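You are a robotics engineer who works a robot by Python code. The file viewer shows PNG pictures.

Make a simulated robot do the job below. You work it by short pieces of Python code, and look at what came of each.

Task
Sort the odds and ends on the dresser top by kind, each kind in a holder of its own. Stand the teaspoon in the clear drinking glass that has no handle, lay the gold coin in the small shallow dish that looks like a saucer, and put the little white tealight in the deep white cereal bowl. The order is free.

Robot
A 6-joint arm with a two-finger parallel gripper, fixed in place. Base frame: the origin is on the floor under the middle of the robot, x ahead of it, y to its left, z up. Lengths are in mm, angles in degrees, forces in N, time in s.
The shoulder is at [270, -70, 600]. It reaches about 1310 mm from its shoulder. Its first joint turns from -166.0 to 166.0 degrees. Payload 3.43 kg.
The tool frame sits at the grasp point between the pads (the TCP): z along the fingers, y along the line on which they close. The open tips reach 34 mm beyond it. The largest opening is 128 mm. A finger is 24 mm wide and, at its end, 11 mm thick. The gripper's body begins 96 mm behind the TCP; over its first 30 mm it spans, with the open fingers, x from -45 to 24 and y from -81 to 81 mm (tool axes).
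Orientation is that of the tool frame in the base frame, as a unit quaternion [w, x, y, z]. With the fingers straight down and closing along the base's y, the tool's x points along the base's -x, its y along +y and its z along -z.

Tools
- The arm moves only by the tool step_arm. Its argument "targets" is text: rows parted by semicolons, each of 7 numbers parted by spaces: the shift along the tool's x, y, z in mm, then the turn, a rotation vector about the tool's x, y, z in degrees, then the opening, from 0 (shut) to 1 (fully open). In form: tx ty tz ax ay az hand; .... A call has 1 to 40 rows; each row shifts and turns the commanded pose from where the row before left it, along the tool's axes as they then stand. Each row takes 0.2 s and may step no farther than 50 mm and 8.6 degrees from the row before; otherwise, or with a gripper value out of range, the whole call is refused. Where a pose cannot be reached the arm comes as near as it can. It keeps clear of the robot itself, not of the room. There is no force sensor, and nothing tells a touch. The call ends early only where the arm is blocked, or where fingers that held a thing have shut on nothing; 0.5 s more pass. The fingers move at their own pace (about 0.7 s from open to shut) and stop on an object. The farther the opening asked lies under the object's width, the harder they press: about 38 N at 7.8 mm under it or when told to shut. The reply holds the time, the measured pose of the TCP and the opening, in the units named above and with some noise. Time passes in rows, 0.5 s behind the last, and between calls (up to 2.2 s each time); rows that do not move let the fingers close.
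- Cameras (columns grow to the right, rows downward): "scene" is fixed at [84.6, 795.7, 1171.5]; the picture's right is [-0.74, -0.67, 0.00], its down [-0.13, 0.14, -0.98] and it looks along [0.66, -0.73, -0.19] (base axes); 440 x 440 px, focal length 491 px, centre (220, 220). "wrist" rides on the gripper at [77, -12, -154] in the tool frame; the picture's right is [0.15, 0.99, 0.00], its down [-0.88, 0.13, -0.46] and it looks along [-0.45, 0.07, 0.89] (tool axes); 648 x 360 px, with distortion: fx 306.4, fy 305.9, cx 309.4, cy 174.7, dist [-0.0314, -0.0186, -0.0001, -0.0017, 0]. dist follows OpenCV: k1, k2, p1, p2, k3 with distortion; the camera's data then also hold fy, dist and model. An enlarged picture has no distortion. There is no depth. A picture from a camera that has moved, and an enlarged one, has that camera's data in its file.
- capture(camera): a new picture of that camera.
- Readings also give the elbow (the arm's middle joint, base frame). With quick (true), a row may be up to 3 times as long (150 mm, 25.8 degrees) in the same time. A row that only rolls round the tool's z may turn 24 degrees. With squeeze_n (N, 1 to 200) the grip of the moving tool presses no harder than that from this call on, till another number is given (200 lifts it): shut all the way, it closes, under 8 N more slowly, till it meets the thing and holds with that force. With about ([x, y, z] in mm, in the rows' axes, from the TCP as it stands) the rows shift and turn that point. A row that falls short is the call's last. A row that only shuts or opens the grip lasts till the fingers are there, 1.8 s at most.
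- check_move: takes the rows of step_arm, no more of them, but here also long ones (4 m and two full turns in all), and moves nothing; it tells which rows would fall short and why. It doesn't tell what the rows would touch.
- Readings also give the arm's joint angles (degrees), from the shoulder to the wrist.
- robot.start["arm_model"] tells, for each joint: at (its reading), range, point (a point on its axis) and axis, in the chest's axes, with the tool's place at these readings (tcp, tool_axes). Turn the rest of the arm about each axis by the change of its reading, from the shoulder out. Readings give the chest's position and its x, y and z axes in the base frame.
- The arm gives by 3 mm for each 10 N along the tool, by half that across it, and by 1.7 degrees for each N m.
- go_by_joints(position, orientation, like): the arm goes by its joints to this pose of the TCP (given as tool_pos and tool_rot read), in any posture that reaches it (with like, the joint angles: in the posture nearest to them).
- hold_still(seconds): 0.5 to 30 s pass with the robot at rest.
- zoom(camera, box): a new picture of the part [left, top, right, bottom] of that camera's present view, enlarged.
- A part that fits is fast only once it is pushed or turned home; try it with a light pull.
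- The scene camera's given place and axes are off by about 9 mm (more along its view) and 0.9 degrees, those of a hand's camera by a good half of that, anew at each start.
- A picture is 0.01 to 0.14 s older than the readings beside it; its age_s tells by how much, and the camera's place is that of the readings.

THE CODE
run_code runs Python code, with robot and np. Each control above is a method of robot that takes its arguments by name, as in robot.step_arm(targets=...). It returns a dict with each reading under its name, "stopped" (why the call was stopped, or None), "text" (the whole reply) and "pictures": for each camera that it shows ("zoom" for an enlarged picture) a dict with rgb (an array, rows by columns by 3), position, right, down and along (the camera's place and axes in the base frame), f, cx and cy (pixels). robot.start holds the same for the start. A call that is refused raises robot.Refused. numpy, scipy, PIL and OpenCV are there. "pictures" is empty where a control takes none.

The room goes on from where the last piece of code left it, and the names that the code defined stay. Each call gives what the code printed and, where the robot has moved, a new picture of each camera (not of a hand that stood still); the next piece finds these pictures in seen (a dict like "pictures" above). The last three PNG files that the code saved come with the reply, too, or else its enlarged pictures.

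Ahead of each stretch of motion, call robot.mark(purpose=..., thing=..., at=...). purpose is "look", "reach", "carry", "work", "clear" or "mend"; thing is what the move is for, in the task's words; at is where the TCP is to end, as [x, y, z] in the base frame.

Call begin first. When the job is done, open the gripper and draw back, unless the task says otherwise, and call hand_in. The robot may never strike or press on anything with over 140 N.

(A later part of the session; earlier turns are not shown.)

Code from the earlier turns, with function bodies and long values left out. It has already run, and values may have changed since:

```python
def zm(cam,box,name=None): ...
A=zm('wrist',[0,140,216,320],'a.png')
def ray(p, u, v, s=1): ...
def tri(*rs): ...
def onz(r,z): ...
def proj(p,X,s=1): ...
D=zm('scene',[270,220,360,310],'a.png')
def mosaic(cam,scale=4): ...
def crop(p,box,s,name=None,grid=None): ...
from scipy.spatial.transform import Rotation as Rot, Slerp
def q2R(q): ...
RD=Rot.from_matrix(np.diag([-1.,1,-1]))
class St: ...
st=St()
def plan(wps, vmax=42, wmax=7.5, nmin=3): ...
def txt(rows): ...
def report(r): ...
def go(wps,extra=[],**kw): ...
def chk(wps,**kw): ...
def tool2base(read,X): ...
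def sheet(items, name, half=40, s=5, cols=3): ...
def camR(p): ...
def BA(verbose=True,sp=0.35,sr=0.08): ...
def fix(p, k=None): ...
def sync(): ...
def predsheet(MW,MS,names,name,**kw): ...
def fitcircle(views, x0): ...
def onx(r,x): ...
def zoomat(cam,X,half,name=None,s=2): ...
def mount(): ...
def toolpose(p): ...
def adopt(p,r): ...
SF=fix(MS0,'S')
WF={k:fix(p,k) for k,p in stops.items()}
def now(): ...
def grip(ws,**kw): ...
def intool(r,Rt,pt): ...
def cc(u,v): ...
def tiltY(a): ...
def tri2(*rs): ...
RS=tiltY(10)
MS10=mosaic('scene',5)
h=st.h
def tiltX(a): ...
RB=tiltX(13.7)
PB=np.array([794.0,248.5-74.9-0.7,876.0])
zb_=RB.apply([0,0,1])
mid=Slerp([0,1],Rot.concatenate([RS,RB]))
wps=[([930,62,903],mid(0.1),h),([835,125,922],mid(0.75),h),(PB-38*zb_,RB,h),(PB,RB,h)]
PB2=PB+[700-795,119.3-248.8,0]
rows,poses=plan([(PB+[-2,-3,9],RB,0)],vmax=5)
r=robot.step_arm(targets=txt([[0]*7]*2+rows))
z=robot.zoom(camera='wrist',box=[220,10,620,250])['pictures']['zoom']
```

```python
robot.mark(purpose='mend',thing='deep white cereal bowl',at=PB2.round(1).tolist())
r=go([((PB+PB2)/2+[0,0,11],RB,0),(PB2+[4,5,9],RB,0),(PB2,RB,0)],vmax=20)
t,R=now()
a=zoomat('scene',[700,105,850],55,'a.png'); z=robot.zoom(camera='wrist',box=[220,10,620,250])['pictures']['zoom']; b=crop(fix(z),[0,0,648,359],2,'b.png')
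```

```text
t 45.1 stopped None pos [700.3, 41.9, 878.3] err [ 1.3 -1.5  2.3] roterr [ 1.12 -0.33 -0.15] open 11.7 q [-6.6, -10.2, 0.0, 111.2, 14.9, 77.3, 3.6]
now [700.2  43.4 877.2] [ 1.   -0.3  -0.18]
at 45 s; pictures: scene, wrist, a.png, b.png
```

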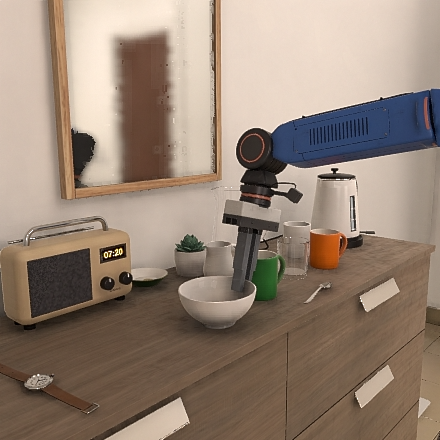

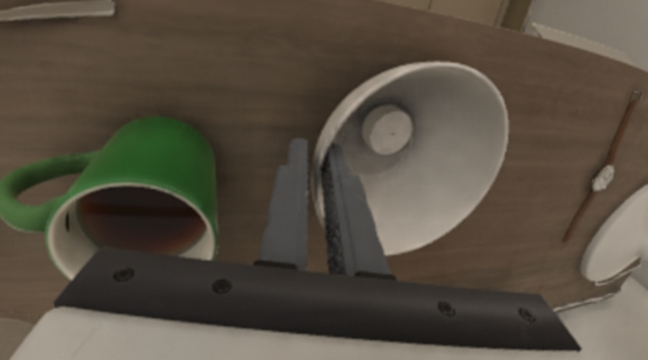

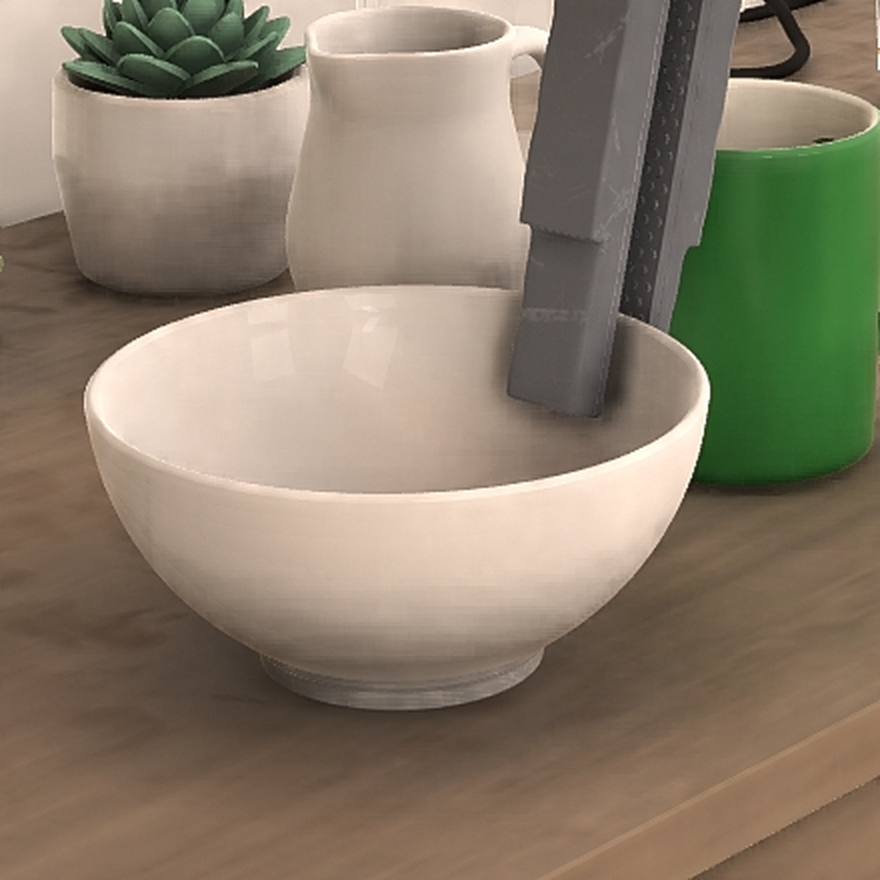

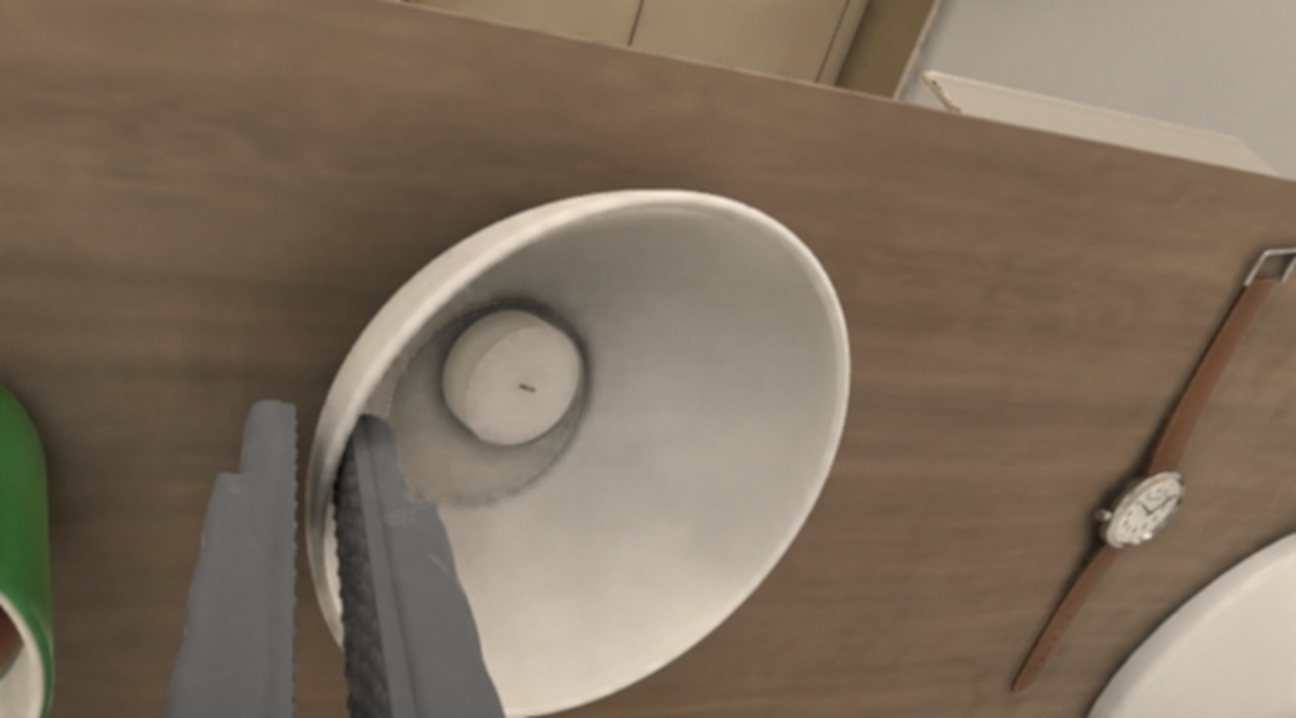

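```python
PU=PB2-52*zb_
robot.mark(purpose='clear',thing='deep white cereal bowl',at=PU.round(1).tolist())
h=30/128; st.h=h
rows,poses=plan([(PU,RB,h)],vmax=18)
r=robot.step_arm(targets=txt([[0]*6+[h]]*2+rows)); st.p,st.R,_=poses[-1]; st.last=r; report(r)
t,R=now()
MW11=mosaic('wrist',4); adopt(MW11,r); WF[11]=fix(MW11)
MS11=mosaic('scene',5)
crop(MW11,[0,0,2912,1640],0.5,'a.png')
z=robot.zoom(camera='wrist',box=[0,0,30,130])['pictures']['zoom']; sp11=crop(fix(z),[0,0,648,359],2,'b.png')
spS=crop(fix(MS10,'S'),[1490,1390,1690,1540],6,'c.png')
```

```text
t 47.4 stopped None pos [699.7, 30.8, 926.7] err [ 0.7 -0.3  0.2] roterr [ 0.19 -0.14  0.21] open 29.5 q [-5.5, -10.5, 0.0, 105.6, 13.9, 83.5, 3.8]
now [699.6  30.3 925.1] [ 0.09 -0.24  0.17]
at 47 s; pictures: scene, wrist, a.png, b.png, c.png
```

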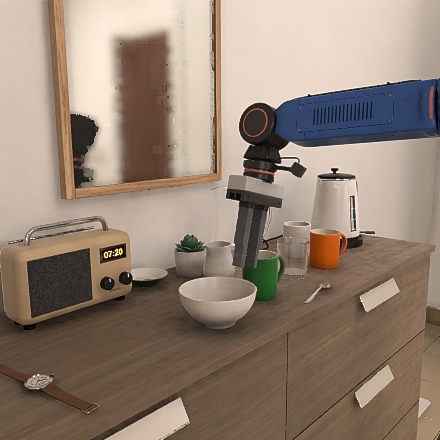

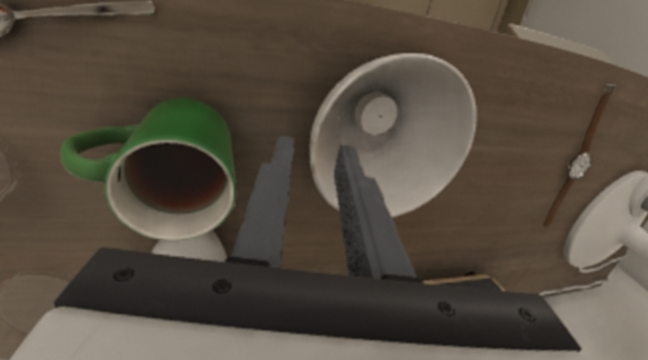

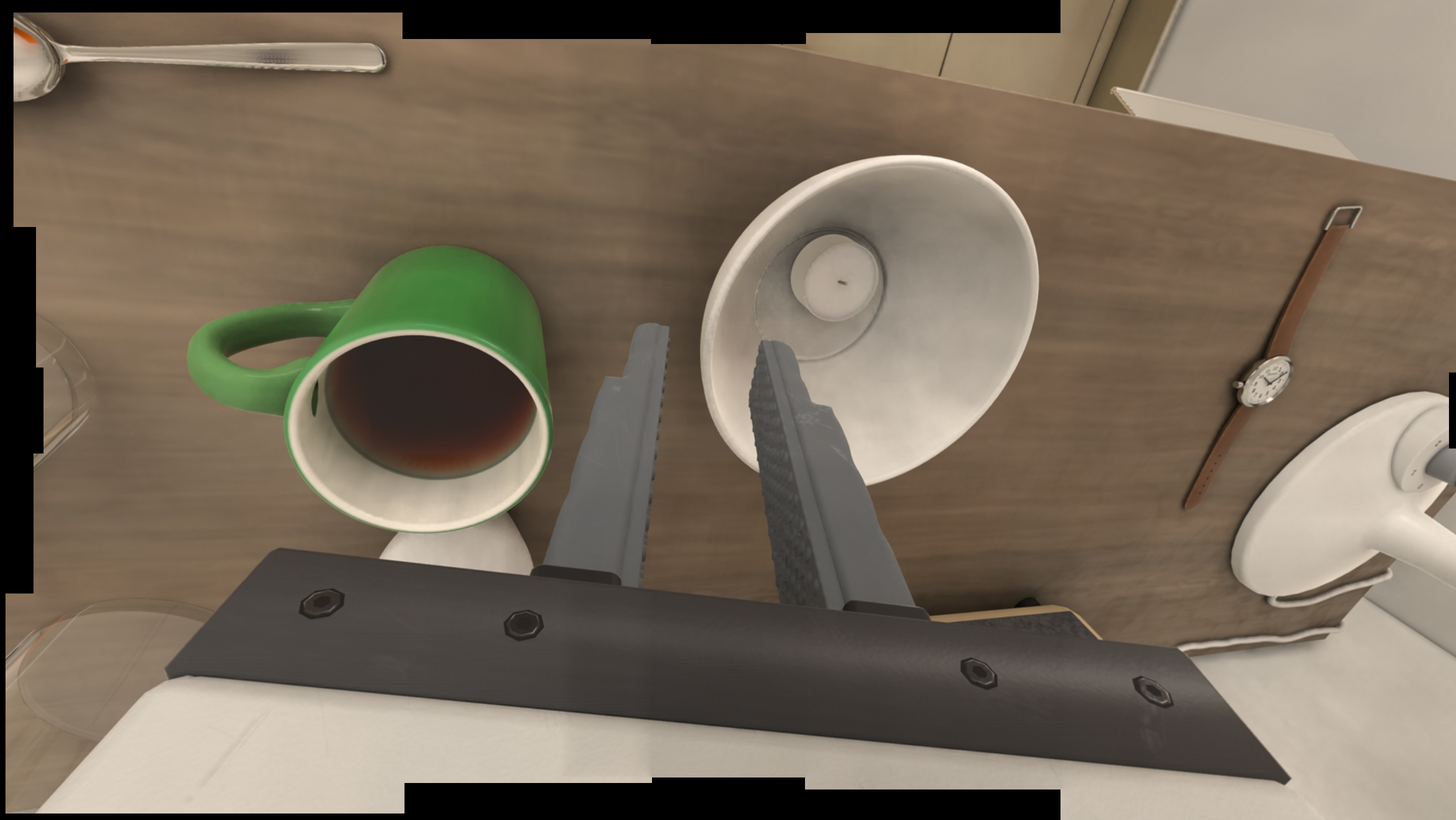

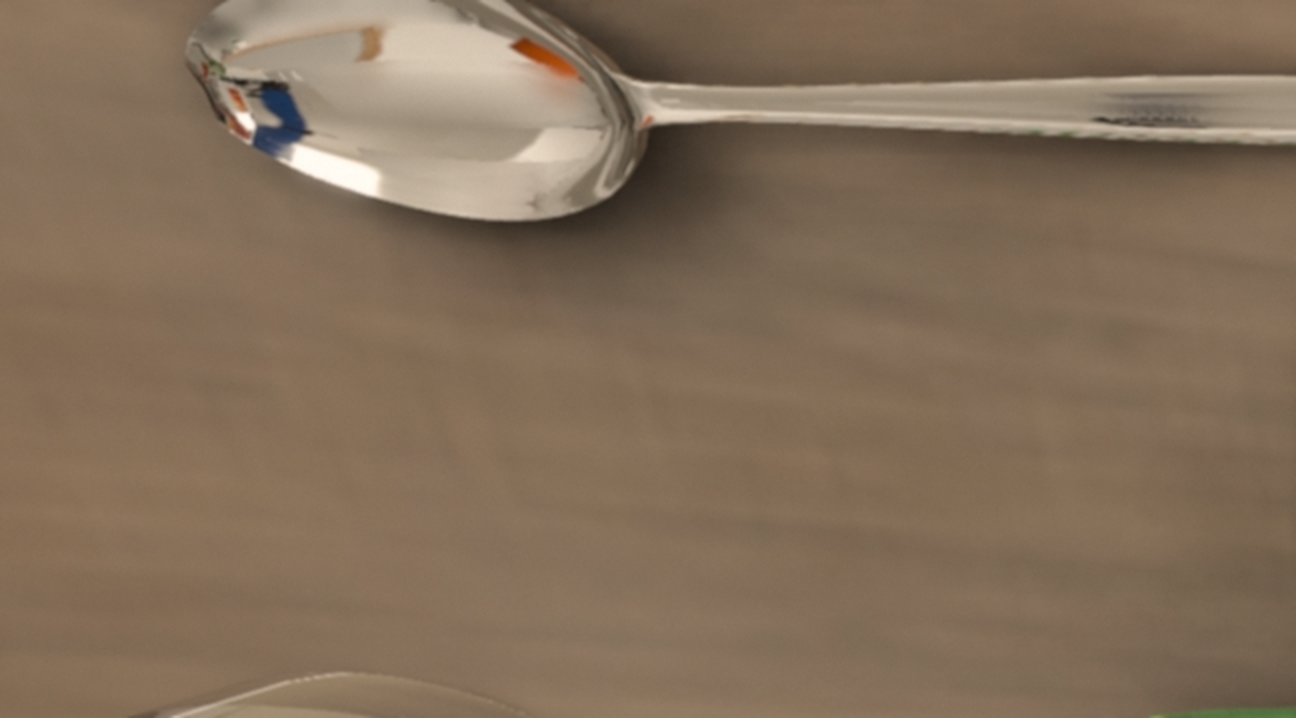

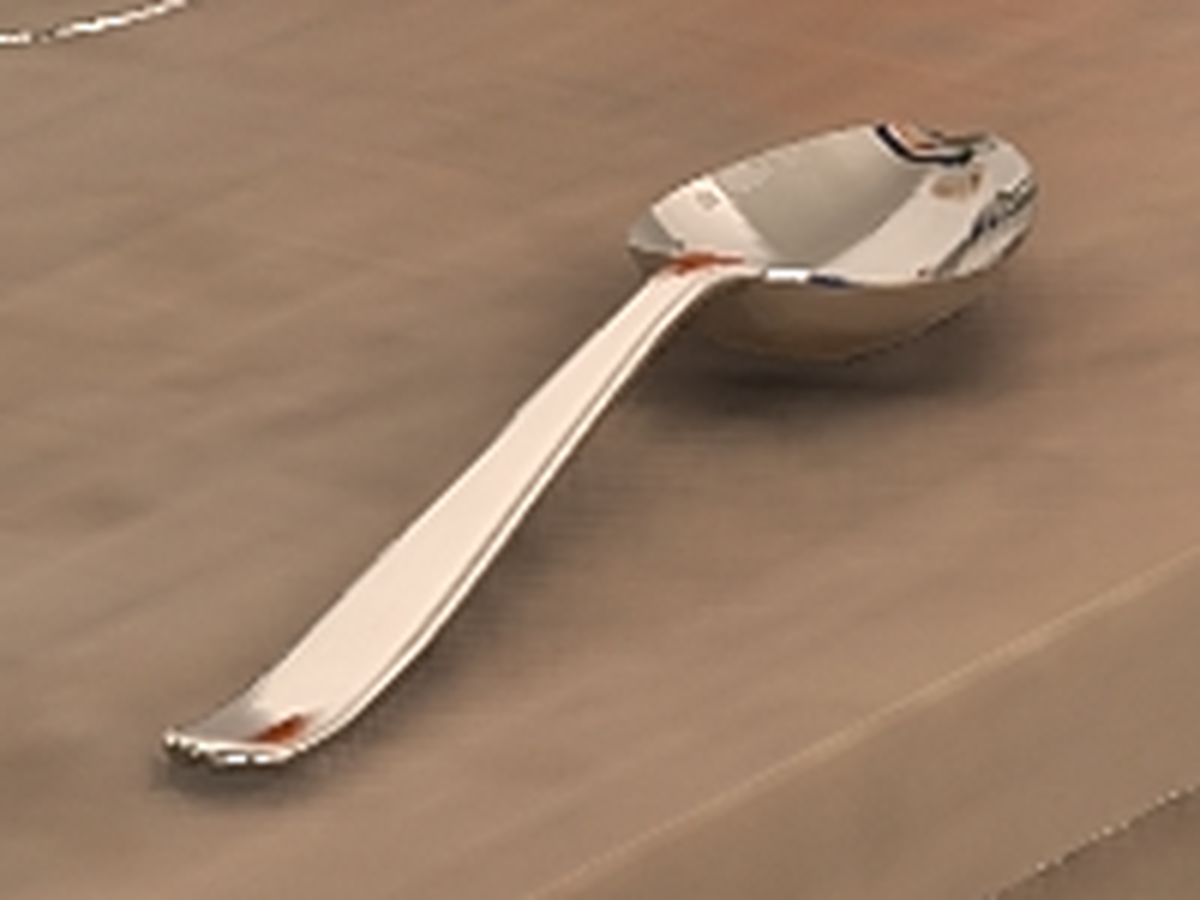

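```python
W=WF[11]
print('bowl',fitcircle([(W,np.array([(1039,280),(910,155),(1000,182),(1000,385),(900,472),(725,450)])*2)]+[(SF,np.array([(538,868),(771,868)])/0.6)],[700,119,867,75]))
print('end',tri2(ray(W,386*2,58*2),ray(spS,205,752)),tri2(ray(W,386*2,58*2),ray(WF[5],203*2,31*2)))
print('neck',tri2(ray(sp11,650,103),ray(spS,690,268)))
print('tip',tri2(ray(sp11,186,48),ray(spS,960,130)))
DF=fix(D,'S'); AF=fix(A,0)
print('glass rim',fitcircle([(DF,np.array([(71,198),(386,203),(230,162),(230,236),(120,171),(340,178),(120,225),(330,229)])/2),(AF,np.array([(3,370),(40,405),(62,440),(20,468)])/2)],[745,-220,890,38]))
print('glass floor',fitcircle([(DF,np.array([(230,466),(345,500),(230,538),(310,478)])/2),(AF,np.array([(68,295),(120,263),(197,325),(150,356)])/2)],[745,-220,810,30]))
print('glass base',onz(ray(DF,235,581,2),799),onz(ray(DF,360,545,2),799),onz(ray(W,97*2,385*2),799))
print('green',fitcircle([(W,np.array([(284,425),(415,329),(553,432),(420,533)])*2),(WF[5],np.array([(70,301),(180,525),(80,497)])*2),(SF,np.array([(728,763),(833,761),(780,750)])/0.6)],[730,-50,895,40]))
print('green handle',onz(ray(W,188*2,358*2),870))
print('orange rim',[onz(ray(DF,*p,2),896) for p in [(388,112),(688,122),(538,115)]],'base',onz(ray(DF,528,485,2),799))
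print('white rim',[onz(ray(DF,*p,2),896) for p in [(127,40),(402,42),(265,36)]])
print('pitcher',onz(ray(W,130*2,598*2),799),onz(ray(WF[10],110*2,110*2),799),onx(ray(SF,700/0.6,565/0.6),900),onx(ray(SF,634/0.6,568/0.6),910))
print('edge',onz(ray(W,900*2,68*2),799),onz(ray(SF,1000/0.6,890/0.6),799))
```

```text
bowl (array([700.4, 117.5, 864.6,  75.6]), array([ 5. , -6.7,  6. , -5.4, -4. ,  5.2, -2.3, -2.4]))
end (array([625.2 , -73.35, 802.29]), [0.02, 0.02]) (array([625.86, -74.08, 798.17]), [0.48, 0.48])
neck (array([ 638.94, -163.41,  812.32]), [0.73, 0.73])
tip (array([ 640.86, -208.47,  811.95]), [1.39, 1.39])
glass rim (array([ 758.9, -225.6,  891.3,   40. ]), array([-0.9,  0.2,  0.9,  0.2, -0.5, -0.2,  1. , -0.4, -0.2, -1.7,  2.1,
       -0.2]))
glass floor (array([ 758.8, -225.6,  811.3,   32.3]), array([-0.4,  0.2,  0.2,  0.5, -0.6, -0.2, -0.3,  0.5]))
glass base [ 739.1 -203.6  799. ] [ 731.6 -250.3  799. ] [ 764.1 -192.3  799. ]
green (array([730.7, -52.7, 893.5,  38.9]), array([ 5.9,  0.8,  6. , -3.4, -7.9, -0.5, -4.5, -1.7,  4.1,  2.7]))
green handle [ 715.3 -123.6  870. ]
orange rim [array([ 772. , -323.2,  896. ]), array([ 704.5, -365. ,  896. ]), array([ 739.3, -346.4,  896. ])] base [ 726.6 -326.2  799. ]
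white rim [array([ 882.3, -358.4,  896. ]), array([ 820.1, -408.2,  896. ]), array([ 855.2, -389.7,  896. ])]
pitcher [ 883.9 -207.4  799. ] [ 952.6 -158.2  799. ] [ 900.  -160.7 1016.6] [ 910.   -89.6 1020.3]
edge [596.3 132.4 799. ] [ 604.1 -156.9  799. ]
at 47 s; pictures: none, as the robot has not moved
```

```python
E0=np.array([625.2,-73.4,799.]); us=np.array([13.7,-90,0]); us/=np.linalg.norm(us)
def RSp(al,u=None):
    u=us if u is None else u
    a=np.radians(al); z=u*np.sin(a)+np.array([0,0,-np.cos(a)]); x=u*np.cos(a)+np.array([0,0,np.sin(a)])
    return Rot.from_matrix(np.stack([x,np.cross(z,x),z],1))
RP=RSp(25); PP=E0+22*us+[0,0,0.7]-RP.apply([-12,0,34]); print(PP)
mid=Slerp([0,1],Rot.concatenate([st.R,RP]))
h=28/128
wps=[([660,15,938],mid(0.35),h),([626,-45,905],mid(0.8),h),(PP+[-1,4,22],RP,h)]
cyl={'green':(730,-51,41,898),'ghandle':(718,-108,18,892),'bowl':(700,118,78,869),'glass':(759,-225.6,41,892),'orange':(745,-355,42,898),'white':(855,-390,42,898),'pitcher':(930,-205,75,1020),'spout':(925,-125,30,1020),'creamer':(855,-55,42,900)}
def boxpts(x,y,z,n=(4,9,6)): return np.array(np.meshgrid(np.linspace(*x,n[0]),np.linspace(*y,n[1]),np.linspace(*z,n[2]))).reshape(3,-1).T
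def handpts(o):
    return np.vstack([boxpts((-12,12),(o/2,o/2+11),(0,34)),boxpts((-12,12),(-o/2-11,-o/2),(0,34)),boxpts((-13,13),(o/2,o/2+17),(-96,0)),boxpts((-13,13),(-o/2-17,-o/2),(-96,0)),boxpts((-25,25),(-72,72),(-140,-96)),boxpts((-45,-24),(-20,20),(-126,-96)),boxpts((55,105),(-35,10),(-190,-145)),boxpts((-55,55),(-65,65),(-300,-200))])
def clearance(poses,extra=None):
    out={}
    for p,R,hh in poses:
        P=p+R.apply(handpts(hh*128) if extra is None else extra)
        for n,(x,y,rr,zt) in cyl.items():
            d=np.hypot(np.maximum(np.hypot(P[:,0]-x,P[:,1]-y)-rr,0),np.maximum(P[:,2]-zt,0)).min(); out[n]=min(out.get(n,1e9),round(float(d),1))
        out['table']=min(out.get('table',1e9),round(float(P[:,2].min()-799),1))
    return out
rows,poses=plan(wps+[(PP,RP,h)]); print(clearance(poses))
chk(wps+[(PP,RP,h),([640,-110,960],RSp(10),h),([752,-195,1060],RSp(-40),h),([752,-195,945],RSp(-40),h)])
```

```text
[627.98504463 -91.69591362 835.5858839 ]
{'green': 17.8, 'ghandle': 40.3, 'bowl': 27.5, 'glass': 111.3, 'orange': 215.8, 'white': 298.9, 'pitcher': 167.1, 'spout': 170.8, 'creamer': 114.6, 'table': 0.7}
35 would fall short: row 30 (row 30: joint 5 at its end (1 is at the shoulder); short by 10.0 mm and 3.0 degrees; another posture of the arm reaches the last pose)
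at 47 s; pictures: scene, wrist
```

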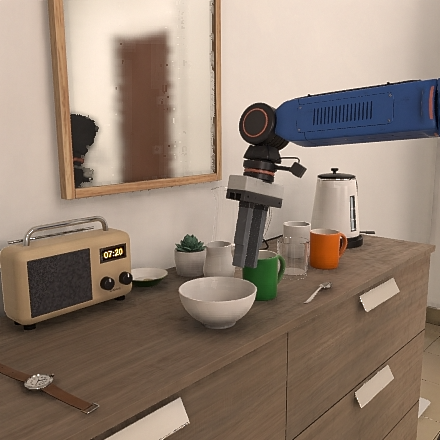

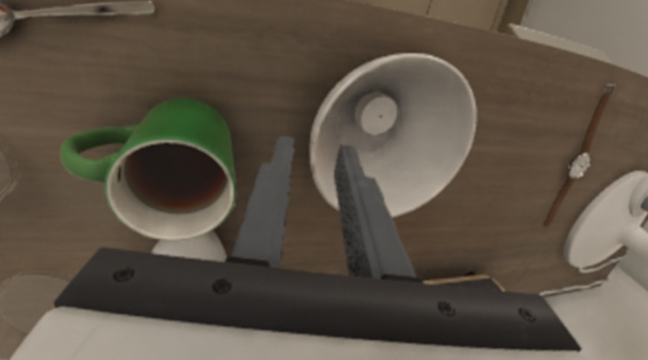

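```python
ug=Rot.from_rotvec([0,0,np.radians(-32)]).apply(us); print(ug)
rows,poses=plan(wps+[(PP,RP,h),([640,-110,960],RSp(10),h),([770,-195,1050],RSp(-42,ug),h),([770,-195,945],RSp(-42,ug),h)])
res=robot.check_move(targets=txt(rows))['text']; print(res,clearance(poses))
assert res=='every row is in reach'
robot.mark(purpose='reach',thing='teaspoon',at=PP.round(1).tolist())
h=st.h
wps=[([660,15,938],mid(0.35),h),([625,-45,905],mid(0.8),h),(PP+[-1,3,16],RP,h)]
r=go(wps)
t,R=now()
MW12=mosaic('wrist',4); adopt(MW12,r); WF[12]=fix(MW12)
crop(MW12,[0,0,2912,1640],0.5,'c.png')
a=zoomat('scene',[630,-110,815],37,'a.png'); b=zoomat('wrist',[630,-110,805],80,'b.png')
```

```text
[-0.39626277 -0.91813715  0.        ]
every row is in reach {'green': 24.2, 'ghandle': 35.4, 'bowl': 27.5, 'glass': 20.8, 'orange': 84.5, 'white': 117.7, 'pitcher': 52.9, 'spout': 99.9, 'creamer': 92.8, 'table': 9.0}
t 51.1 stopped None pos [628.4, -89.5, 849.9] err [ 1.4 -0.8 -1.7] roterr [ 0.19 -0.12  0.1 ] open 29.5 q [-14.1, -17.8, 0.0, 122.2, -25.3, 79.0, -78.9]
now [628.7 -89.4 850.1] [ 0.25 -0.27  0.21]
at 51 s; pictures: scene, wrist, c.png, a.png, b.png
```

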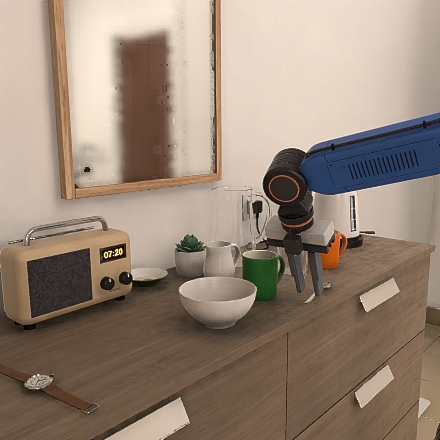

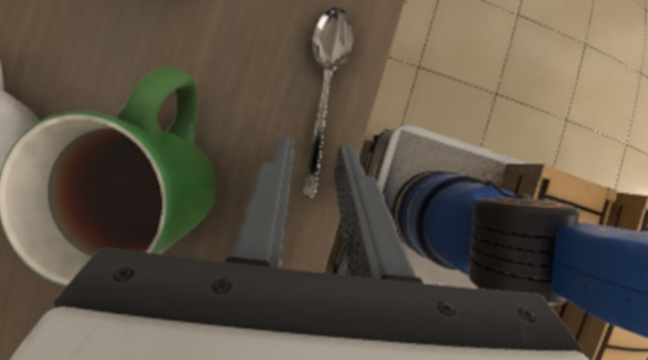

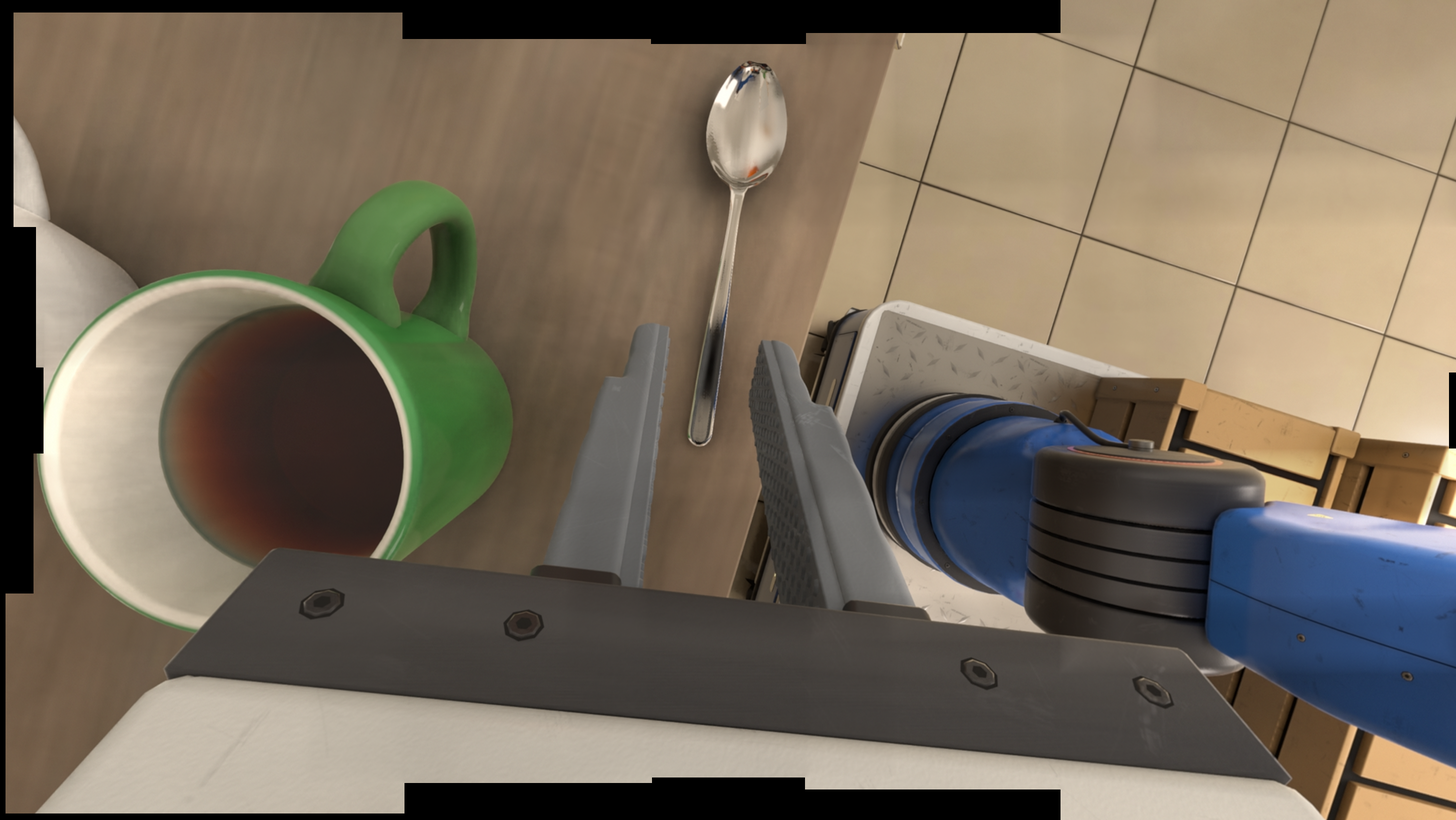

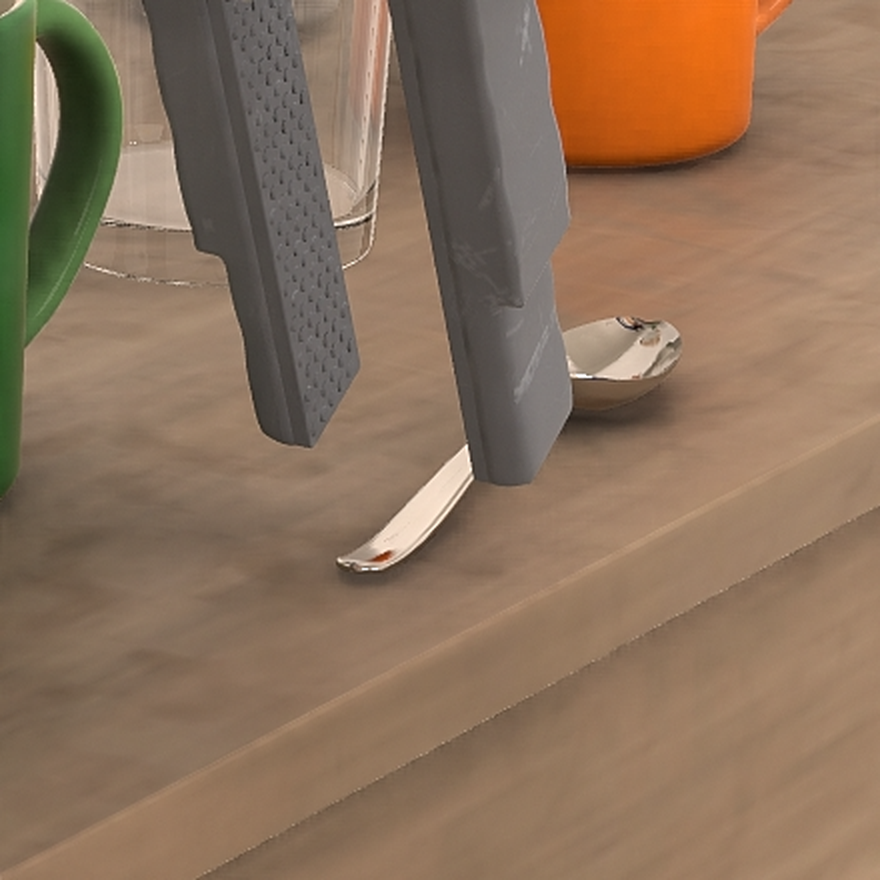

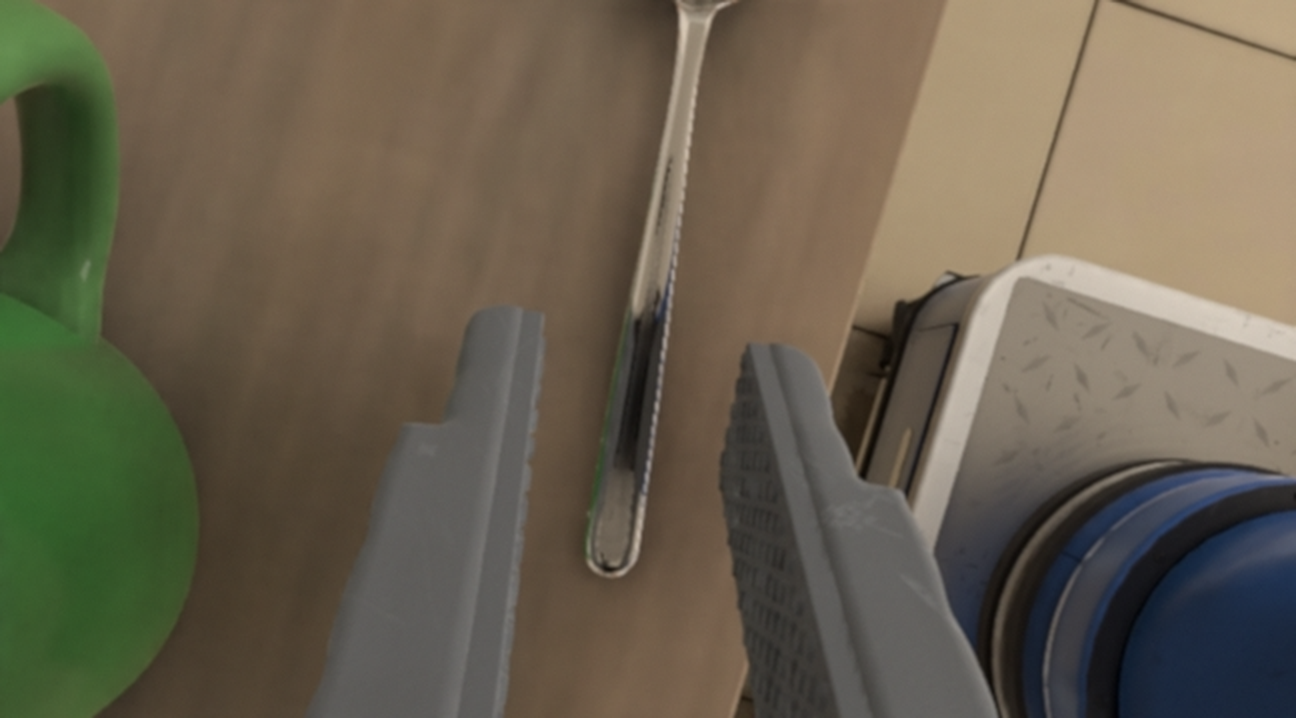

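```python
e=tri2(ray(a,350,565),ray(b,610,576)); n=tri2(ray(spS,690,268),ray(b,696,14)); print(e,n)
print('tip',tri2(ray(spS,960,130),ray(WF[12],754*2,62*2)),tri2(ray(sp11,186,48),ray(WF[12],754*2,62*2)))
print('low corner +y',tri2(ray(a,474,481),ray(b,720,465)),'high corner -y',tri2(ray(a,360,368),ray(b,544,314)))
t,R=toolpose(MW12); print('nominal',t+R.apply([-12,15.5,34]),t+R.apply([12,-15.5,34]))
u2=n[0]-e[0]; u2[2]=0; u2/=np.linalg.norm(u2); print(u2,us); nn=np.cross(u2,[0,0,1])
for p in [(205,752),(265,722),(330,665),(385,600),(480,495),(570,390),(690,268)]:
    o,d=ray(spS,*p); X=o+d*((e[0]-o)@nn)/(d@nn); print(round((X-e[0])@u2,1),round(X[2],1))
print('width',np.linalg.norm(onz(ray(b,602,430),804)-onz(ray(b,656,437),804)))
```

```text
(array([625.3 , -73.58, 802.31]), [0.45, 0.45]) (array([ 639.32, -164.34,  812.  ]), [0.85, 0.85])
tip (array([ 645.28, -211.13,  809.64]), [1.32, 1.32]) (array([ 643.77, -218.4 ,  796.9 ]), [2.95, 2.95])
low corner +y (array([614.56, -96.94, 814.38]), [0.37, 0.37]) high corner -y (array([ 648.14, -111.2 ,  824.53]), [0.15, 0.15])
nominal [614.09257983 -95.1164927  814.14634832] [ 648.02587971 -111.87675891  824.37496679]
[ 0.15266266 -0.98827836  0.        ] [ 0.15048867 -0.98861173  0.        ]
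-0.1 802.2
10.6 801.1
22.1 801.8
32.0 803.7
49.4 806.5
66.3 809.7
89.5 812.5
width 9.12414379544733
at 51 s; pictures: none, as the robot has not moved
```

```python
cur=t+R.apply([-12,0,34]); want=e[0]+25*u2; want[2]=798.7
PP2=st.p+(want-cur); print(cur,want,PP2)
robot.mark(purpose='reach',thing='teaspoon',at=PP2.round(1).tolist())
st.h=20/128
r=go([(PP2,RP,20/128)],vmax=8,squeeze_n=20)
now()
a=zoomat('scene',[630,-110,815],37,'c.png')
r=grip([13,0],squeeze_n=20)
t,R=now()
a=zoomat('scene',[630,-110,815],37,'a.png'); b=zoomat('wrist',[630,-130,805],100,'b.png')
```

```text
[629.40730225 -92.72850901 814.22887893] [629.11656638 -98.28695896 798.7       ] [626.69430876 -94.25436357 836.05700497]
t 52.4 stopped None pos [628.9, -95.4, 835.2] err [ 2.2 -1.1 -0.9] roterr [ 0.26 -0.04  0.08] open 19.3 q [-13.2, -17.6, 0.0, 123.9, -25.4, 77.0, -79.0]
now [628.3 -95.3 836.1] [ 0.28 -0.1   0.09]
t 53.3 stopped None pos [629.3, -94.6, 836.2] err [ 2.6 -0.3  0.1] roterr [ 0.02 -0.28  0.22] open 7.6 q [-13.5, -17.7, 0.0, 124.0, -25.7, 77.0, -78.6]
now [629.1 -92.8 836. ] [-0.03 -0.37  0.08]
at 53 s; pictures: scene, wrist, c.png, a.png, b.png
```

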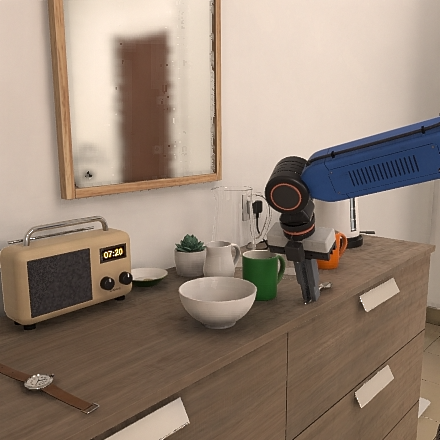

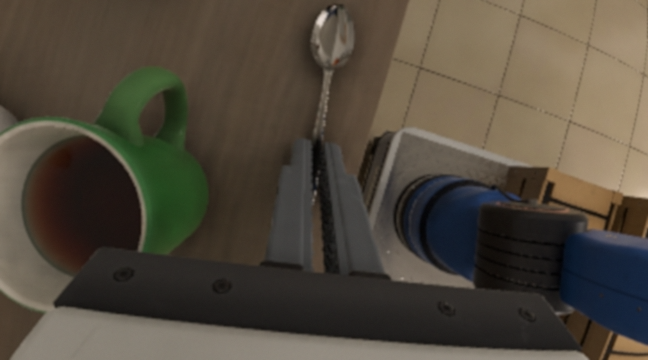

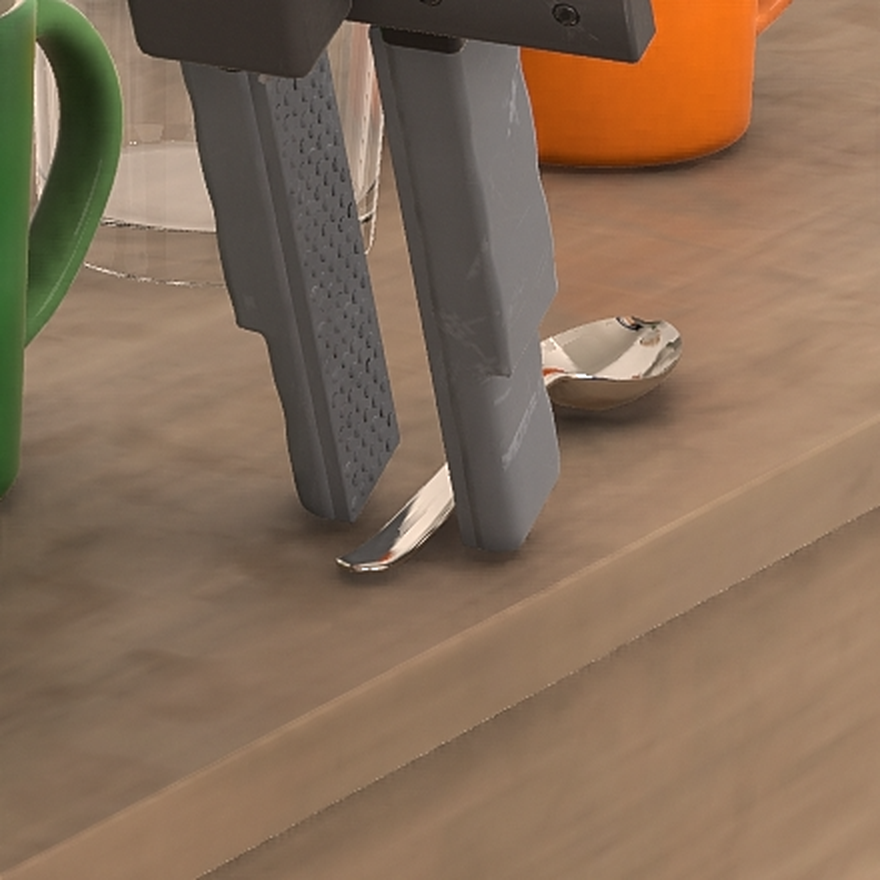

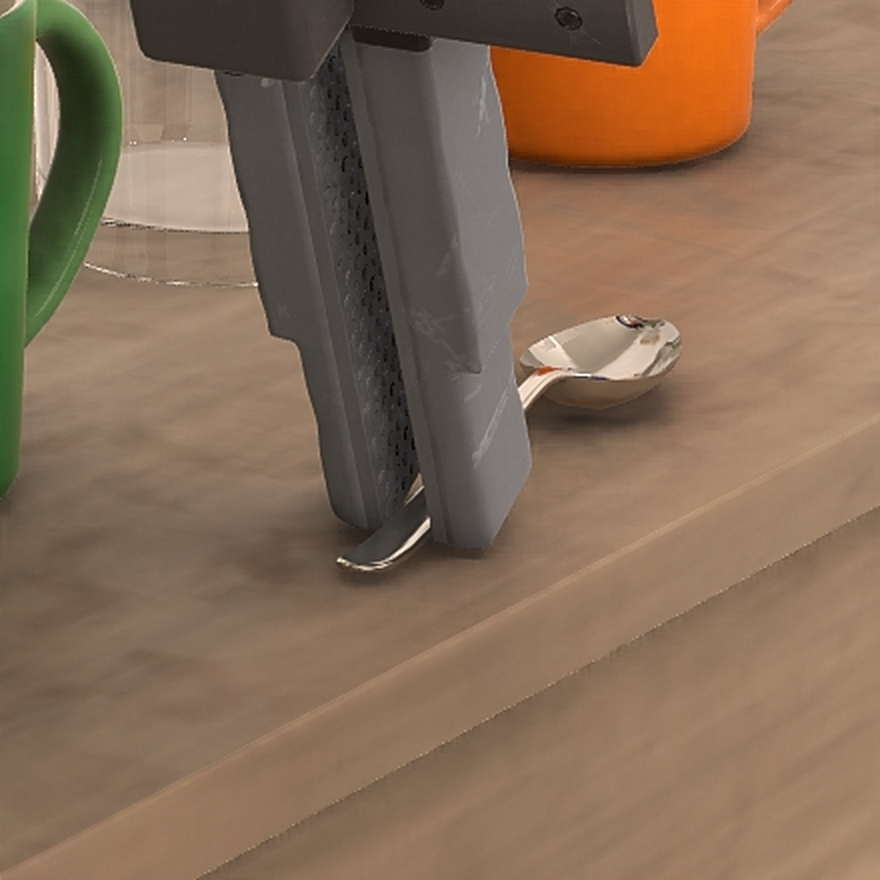

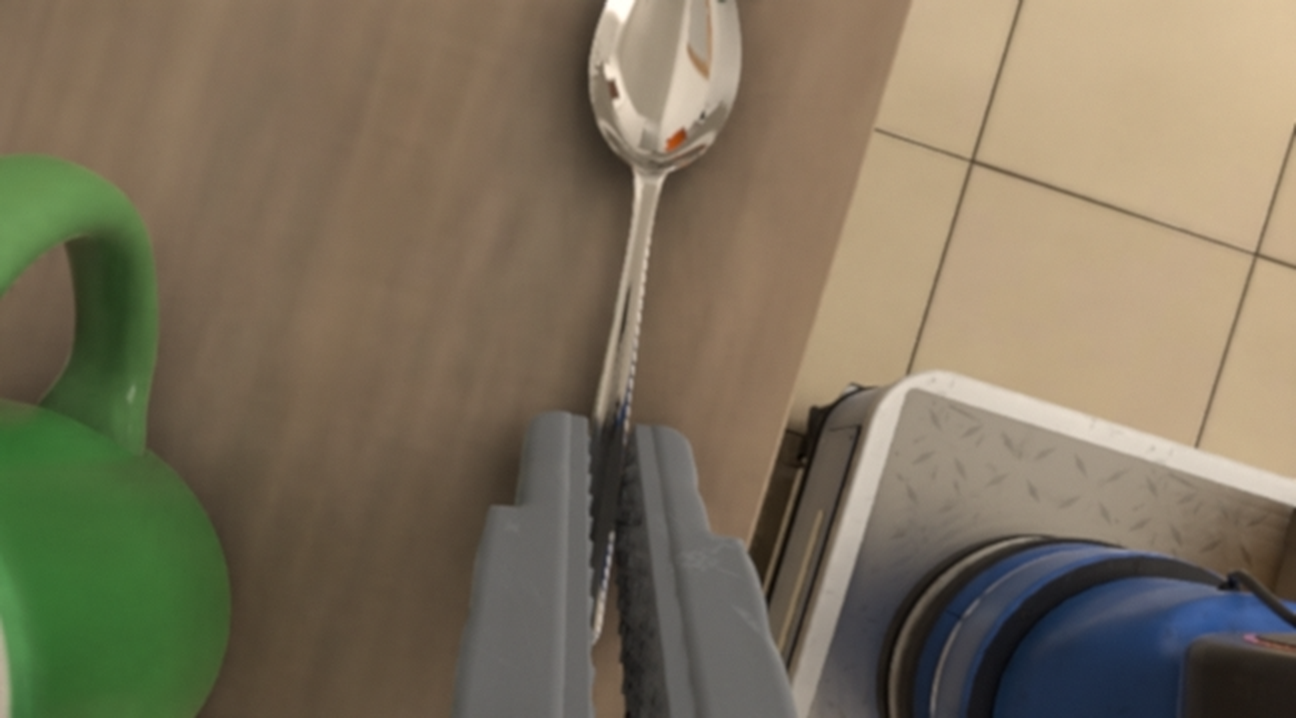

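```python
Pg=np.array([628.9,-94.5,835.9])
SPw={'end':np.array([625.3,-73.6,802.3]),'neck':np.array([639.3,-164.3,812]),'tip':np.array([646.3,-210,811]),'belly':np.array([642,-183,799])}
SPt={k:RP.inv().apply(v-Pg) for k,v in SPw.items()}; print(SPt)
robot.mark(purpose='carry',thing='teaspoon',at=[760,-222,945])
r=go([(PP2+[0,0,6],RP,0),(PP2+[1,-2,26],RP,0)],vmax=10)
t,R=now()
a=zoomat('scene',[632,-125,830],37,'a.png'); b=zoomat('wrist',t+R.apply(SPt['neck']),110,'b.png')
for k,v in SPt.items(): print(k,proj(a,t+R.apply(v)).round(0),proj(b,t+R.apply(v)).round(0))
```

```text
{'end': array([-33.4170923 ,   0.41378893,  21.49085202]), 'neck': array([53.85772829,  0.22254749, 51.48500341]), 'tip': array([95.33641703,  0.1795978 , 71.93021154]), 'belly': array([65.48688911,  0.36743403, 71.25168311])}
t 54.6 stopped None pos [630.1, -96.9, 861.3] err [ 2.4 -0.6 -0.8] roterr [ 0.04 -0.29  0.13] open 7.9 q [-13.1, -18.1, 0.0, 121.3, -25.4, 79.7, -80.3]
now [629.3 -97.1 861.2] [-0.01 -0.43  0.1 ]
end [[325. 526.]] [[577. 676.]]
neck [[521. 342.]] [[639. 253.]]
tip [[609. 287.]] [[669.  34.]]
belly [[556. 382.]] [[644. 186.]]
at 55 s; pictures: scene, wrist, a.png, b.png
```

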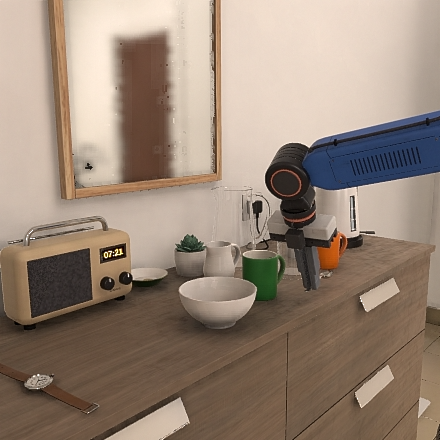

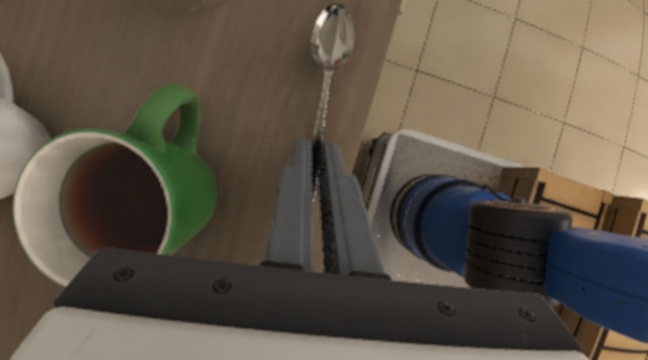

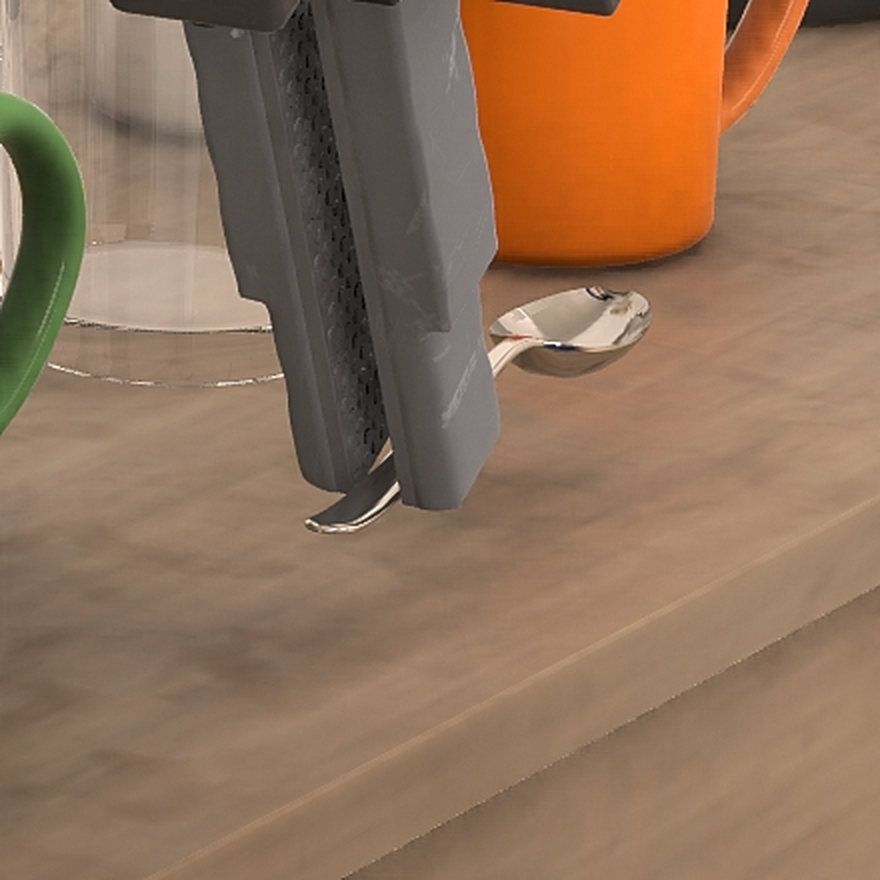

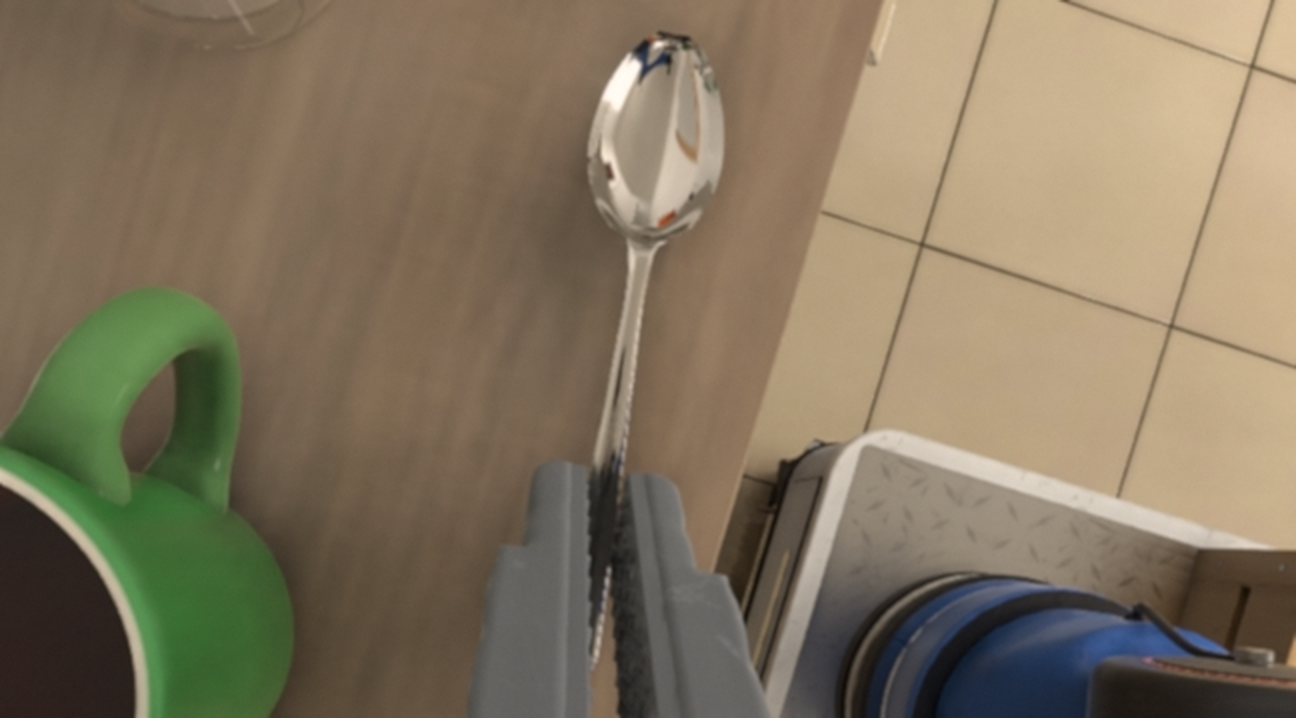

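```python
GC=np.array([758.9,-225.6,0]); RG=RSp(-41,ug)
tipF=GC+8.5*ug+[0,0,812]; PF=tipF-RG.apply(SPt['tip']); PHv=PF+[0,0,97]+3*ug; print(PF,PHv)
mid=Slerp([0,1],Rot.concatenate([RP,RG]))
wps=[([634,-104,925],mid(0.2),0),([690,-160,1015],mid(0.7),0),(PHv,RG,0)]
rows,poses=plan(wps,vmax=36,wmax=6.5)
spts=np.vstack([np.linspace(SPt['end'],SPt['neck'],8),SPt['tip'],SPt['belly'],(SPt['neck']+SPt['tip'])/2+[0,15,0],(SPt['neck']+SPt['tip'])/2-[0,15,0]])
print(clearance(poses)); cs=clearance(poses,spts); print(cs)
for p,R,hh in poses: print(p.round(0),(p+R.apply(SPt['tip'])).round(0))
print(clearance([(PF,RG,20/128)]))
chk(wps+[(PF,RG,0)])
```

```text
[ 765.50846188 -210.74148436  928.83273694] [ 764.31967358 -213.4958958  1025.83273694]
{'green': 49.8, 'ghandle': 51.4, 'bowl': 101.4, 'glass': 96.1, 'orange': 145.9, 'white': 181.7, 'pitcher': 69.0, 'spout': 122.3, 'creamer': 133.9, 'table': 36.6}
{'green': 56.7, 'ghandle': 62.8, 'bowl': 127.7, 'glass': 17.0, 'orange': 78.0, 'white': 138.8, 'pitcher': 78.9, 'spout': 125.1, 'creamer': 146.2, 'table': 33.0}
[628. -97. 872.] [ 644. -212.  843.]
[630. -99. 893.] [ 642. -212.  856.]
[ 633. -103.  918.] [ 641. -212.  871.]
[ 637. -108.  939.] [ 642. -212.  881.]
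[ 644. -115.  959.] [ 645. -213.  891.]
[ 652. -124.  977.] [ 651. -215.  900.]
[ 663. -135.  993.] [ 658. -218.  907.]
[ 675. -146. 1006.] [ 668. -220.  912.]
[ 687. -158. 1014.] [ 679. -222.  914.]
[ 703. -170. 1019.] [ 693. -224.  913.]
[ 723. -185. 1023.] [ 713. -228.  912.]
[ 745. -200. 1025.] [ 734. -232.  910.]
[ 759. -210. 1026.] [ 749. -235.  909.]
[ 764. -213. 1026.] [ 754. -236.  909.]
{'green': 85.9, 'ghandle': 62.2, 'bowl': 223.5, 'glass': 3.3, 'orange': 71.4, 'white': 101.2, 'pitcher': 58.6, 'spout': 113.5, 'creamer': 105.7, 'table': 96.3}
16 every row is in reach
at 55 s; pictures: scene, wrist
```

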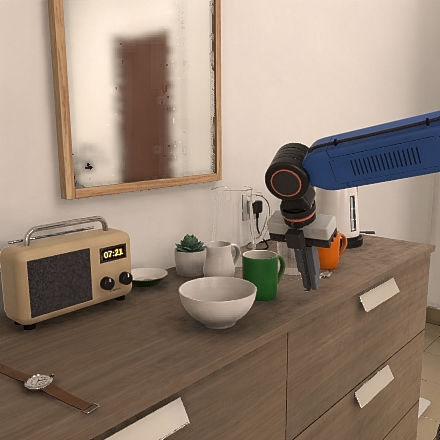

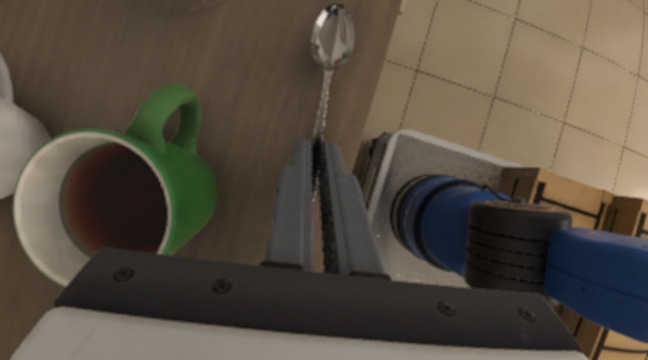

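```python
robot.mark(purpose='carry',thing='teaspoon',at=PF.round(1).tolist())
r=go(wps,vmax=36,wmax=6.5)
t,R=now()
a=zoomat('scene',[759,-225,915],50,'a.png')
z=robot.zoom(camera='wrist',box=[150,0,510,40])['pictures']['zoom']; b=crop(fix(z),[0,0,648,359],2,'b.png')
for k,v in SPt.items(): print(k,proj(a,t+R.apply(v)).round(0),proj(b,t+R.apply(v)).round(0))
```

```text
t 58.0 stopped None pos [765.8, -214.4, 1025.9] err [ 1.5 -0.9  0.1] roterr [ 0.23 -0.19 -0.05] open 7.9 q [34.6, -1.4, 0.0, 91.5, 40.6, 97.1, -98.7]
now [ 765.6 -213.2 1025.6] [ 0.23 -0.11 -0.07]
end [[284.  40.]] [[ 563. 1027.]]
neck [[420. 315.]] [[632. 557.]]
tip [[469. 457.]] [[665. 313.]]
belly [[405. 395.]] [[638. 482.]]
at 58 s; pictures: scene, wrist, a.png, b.png
```

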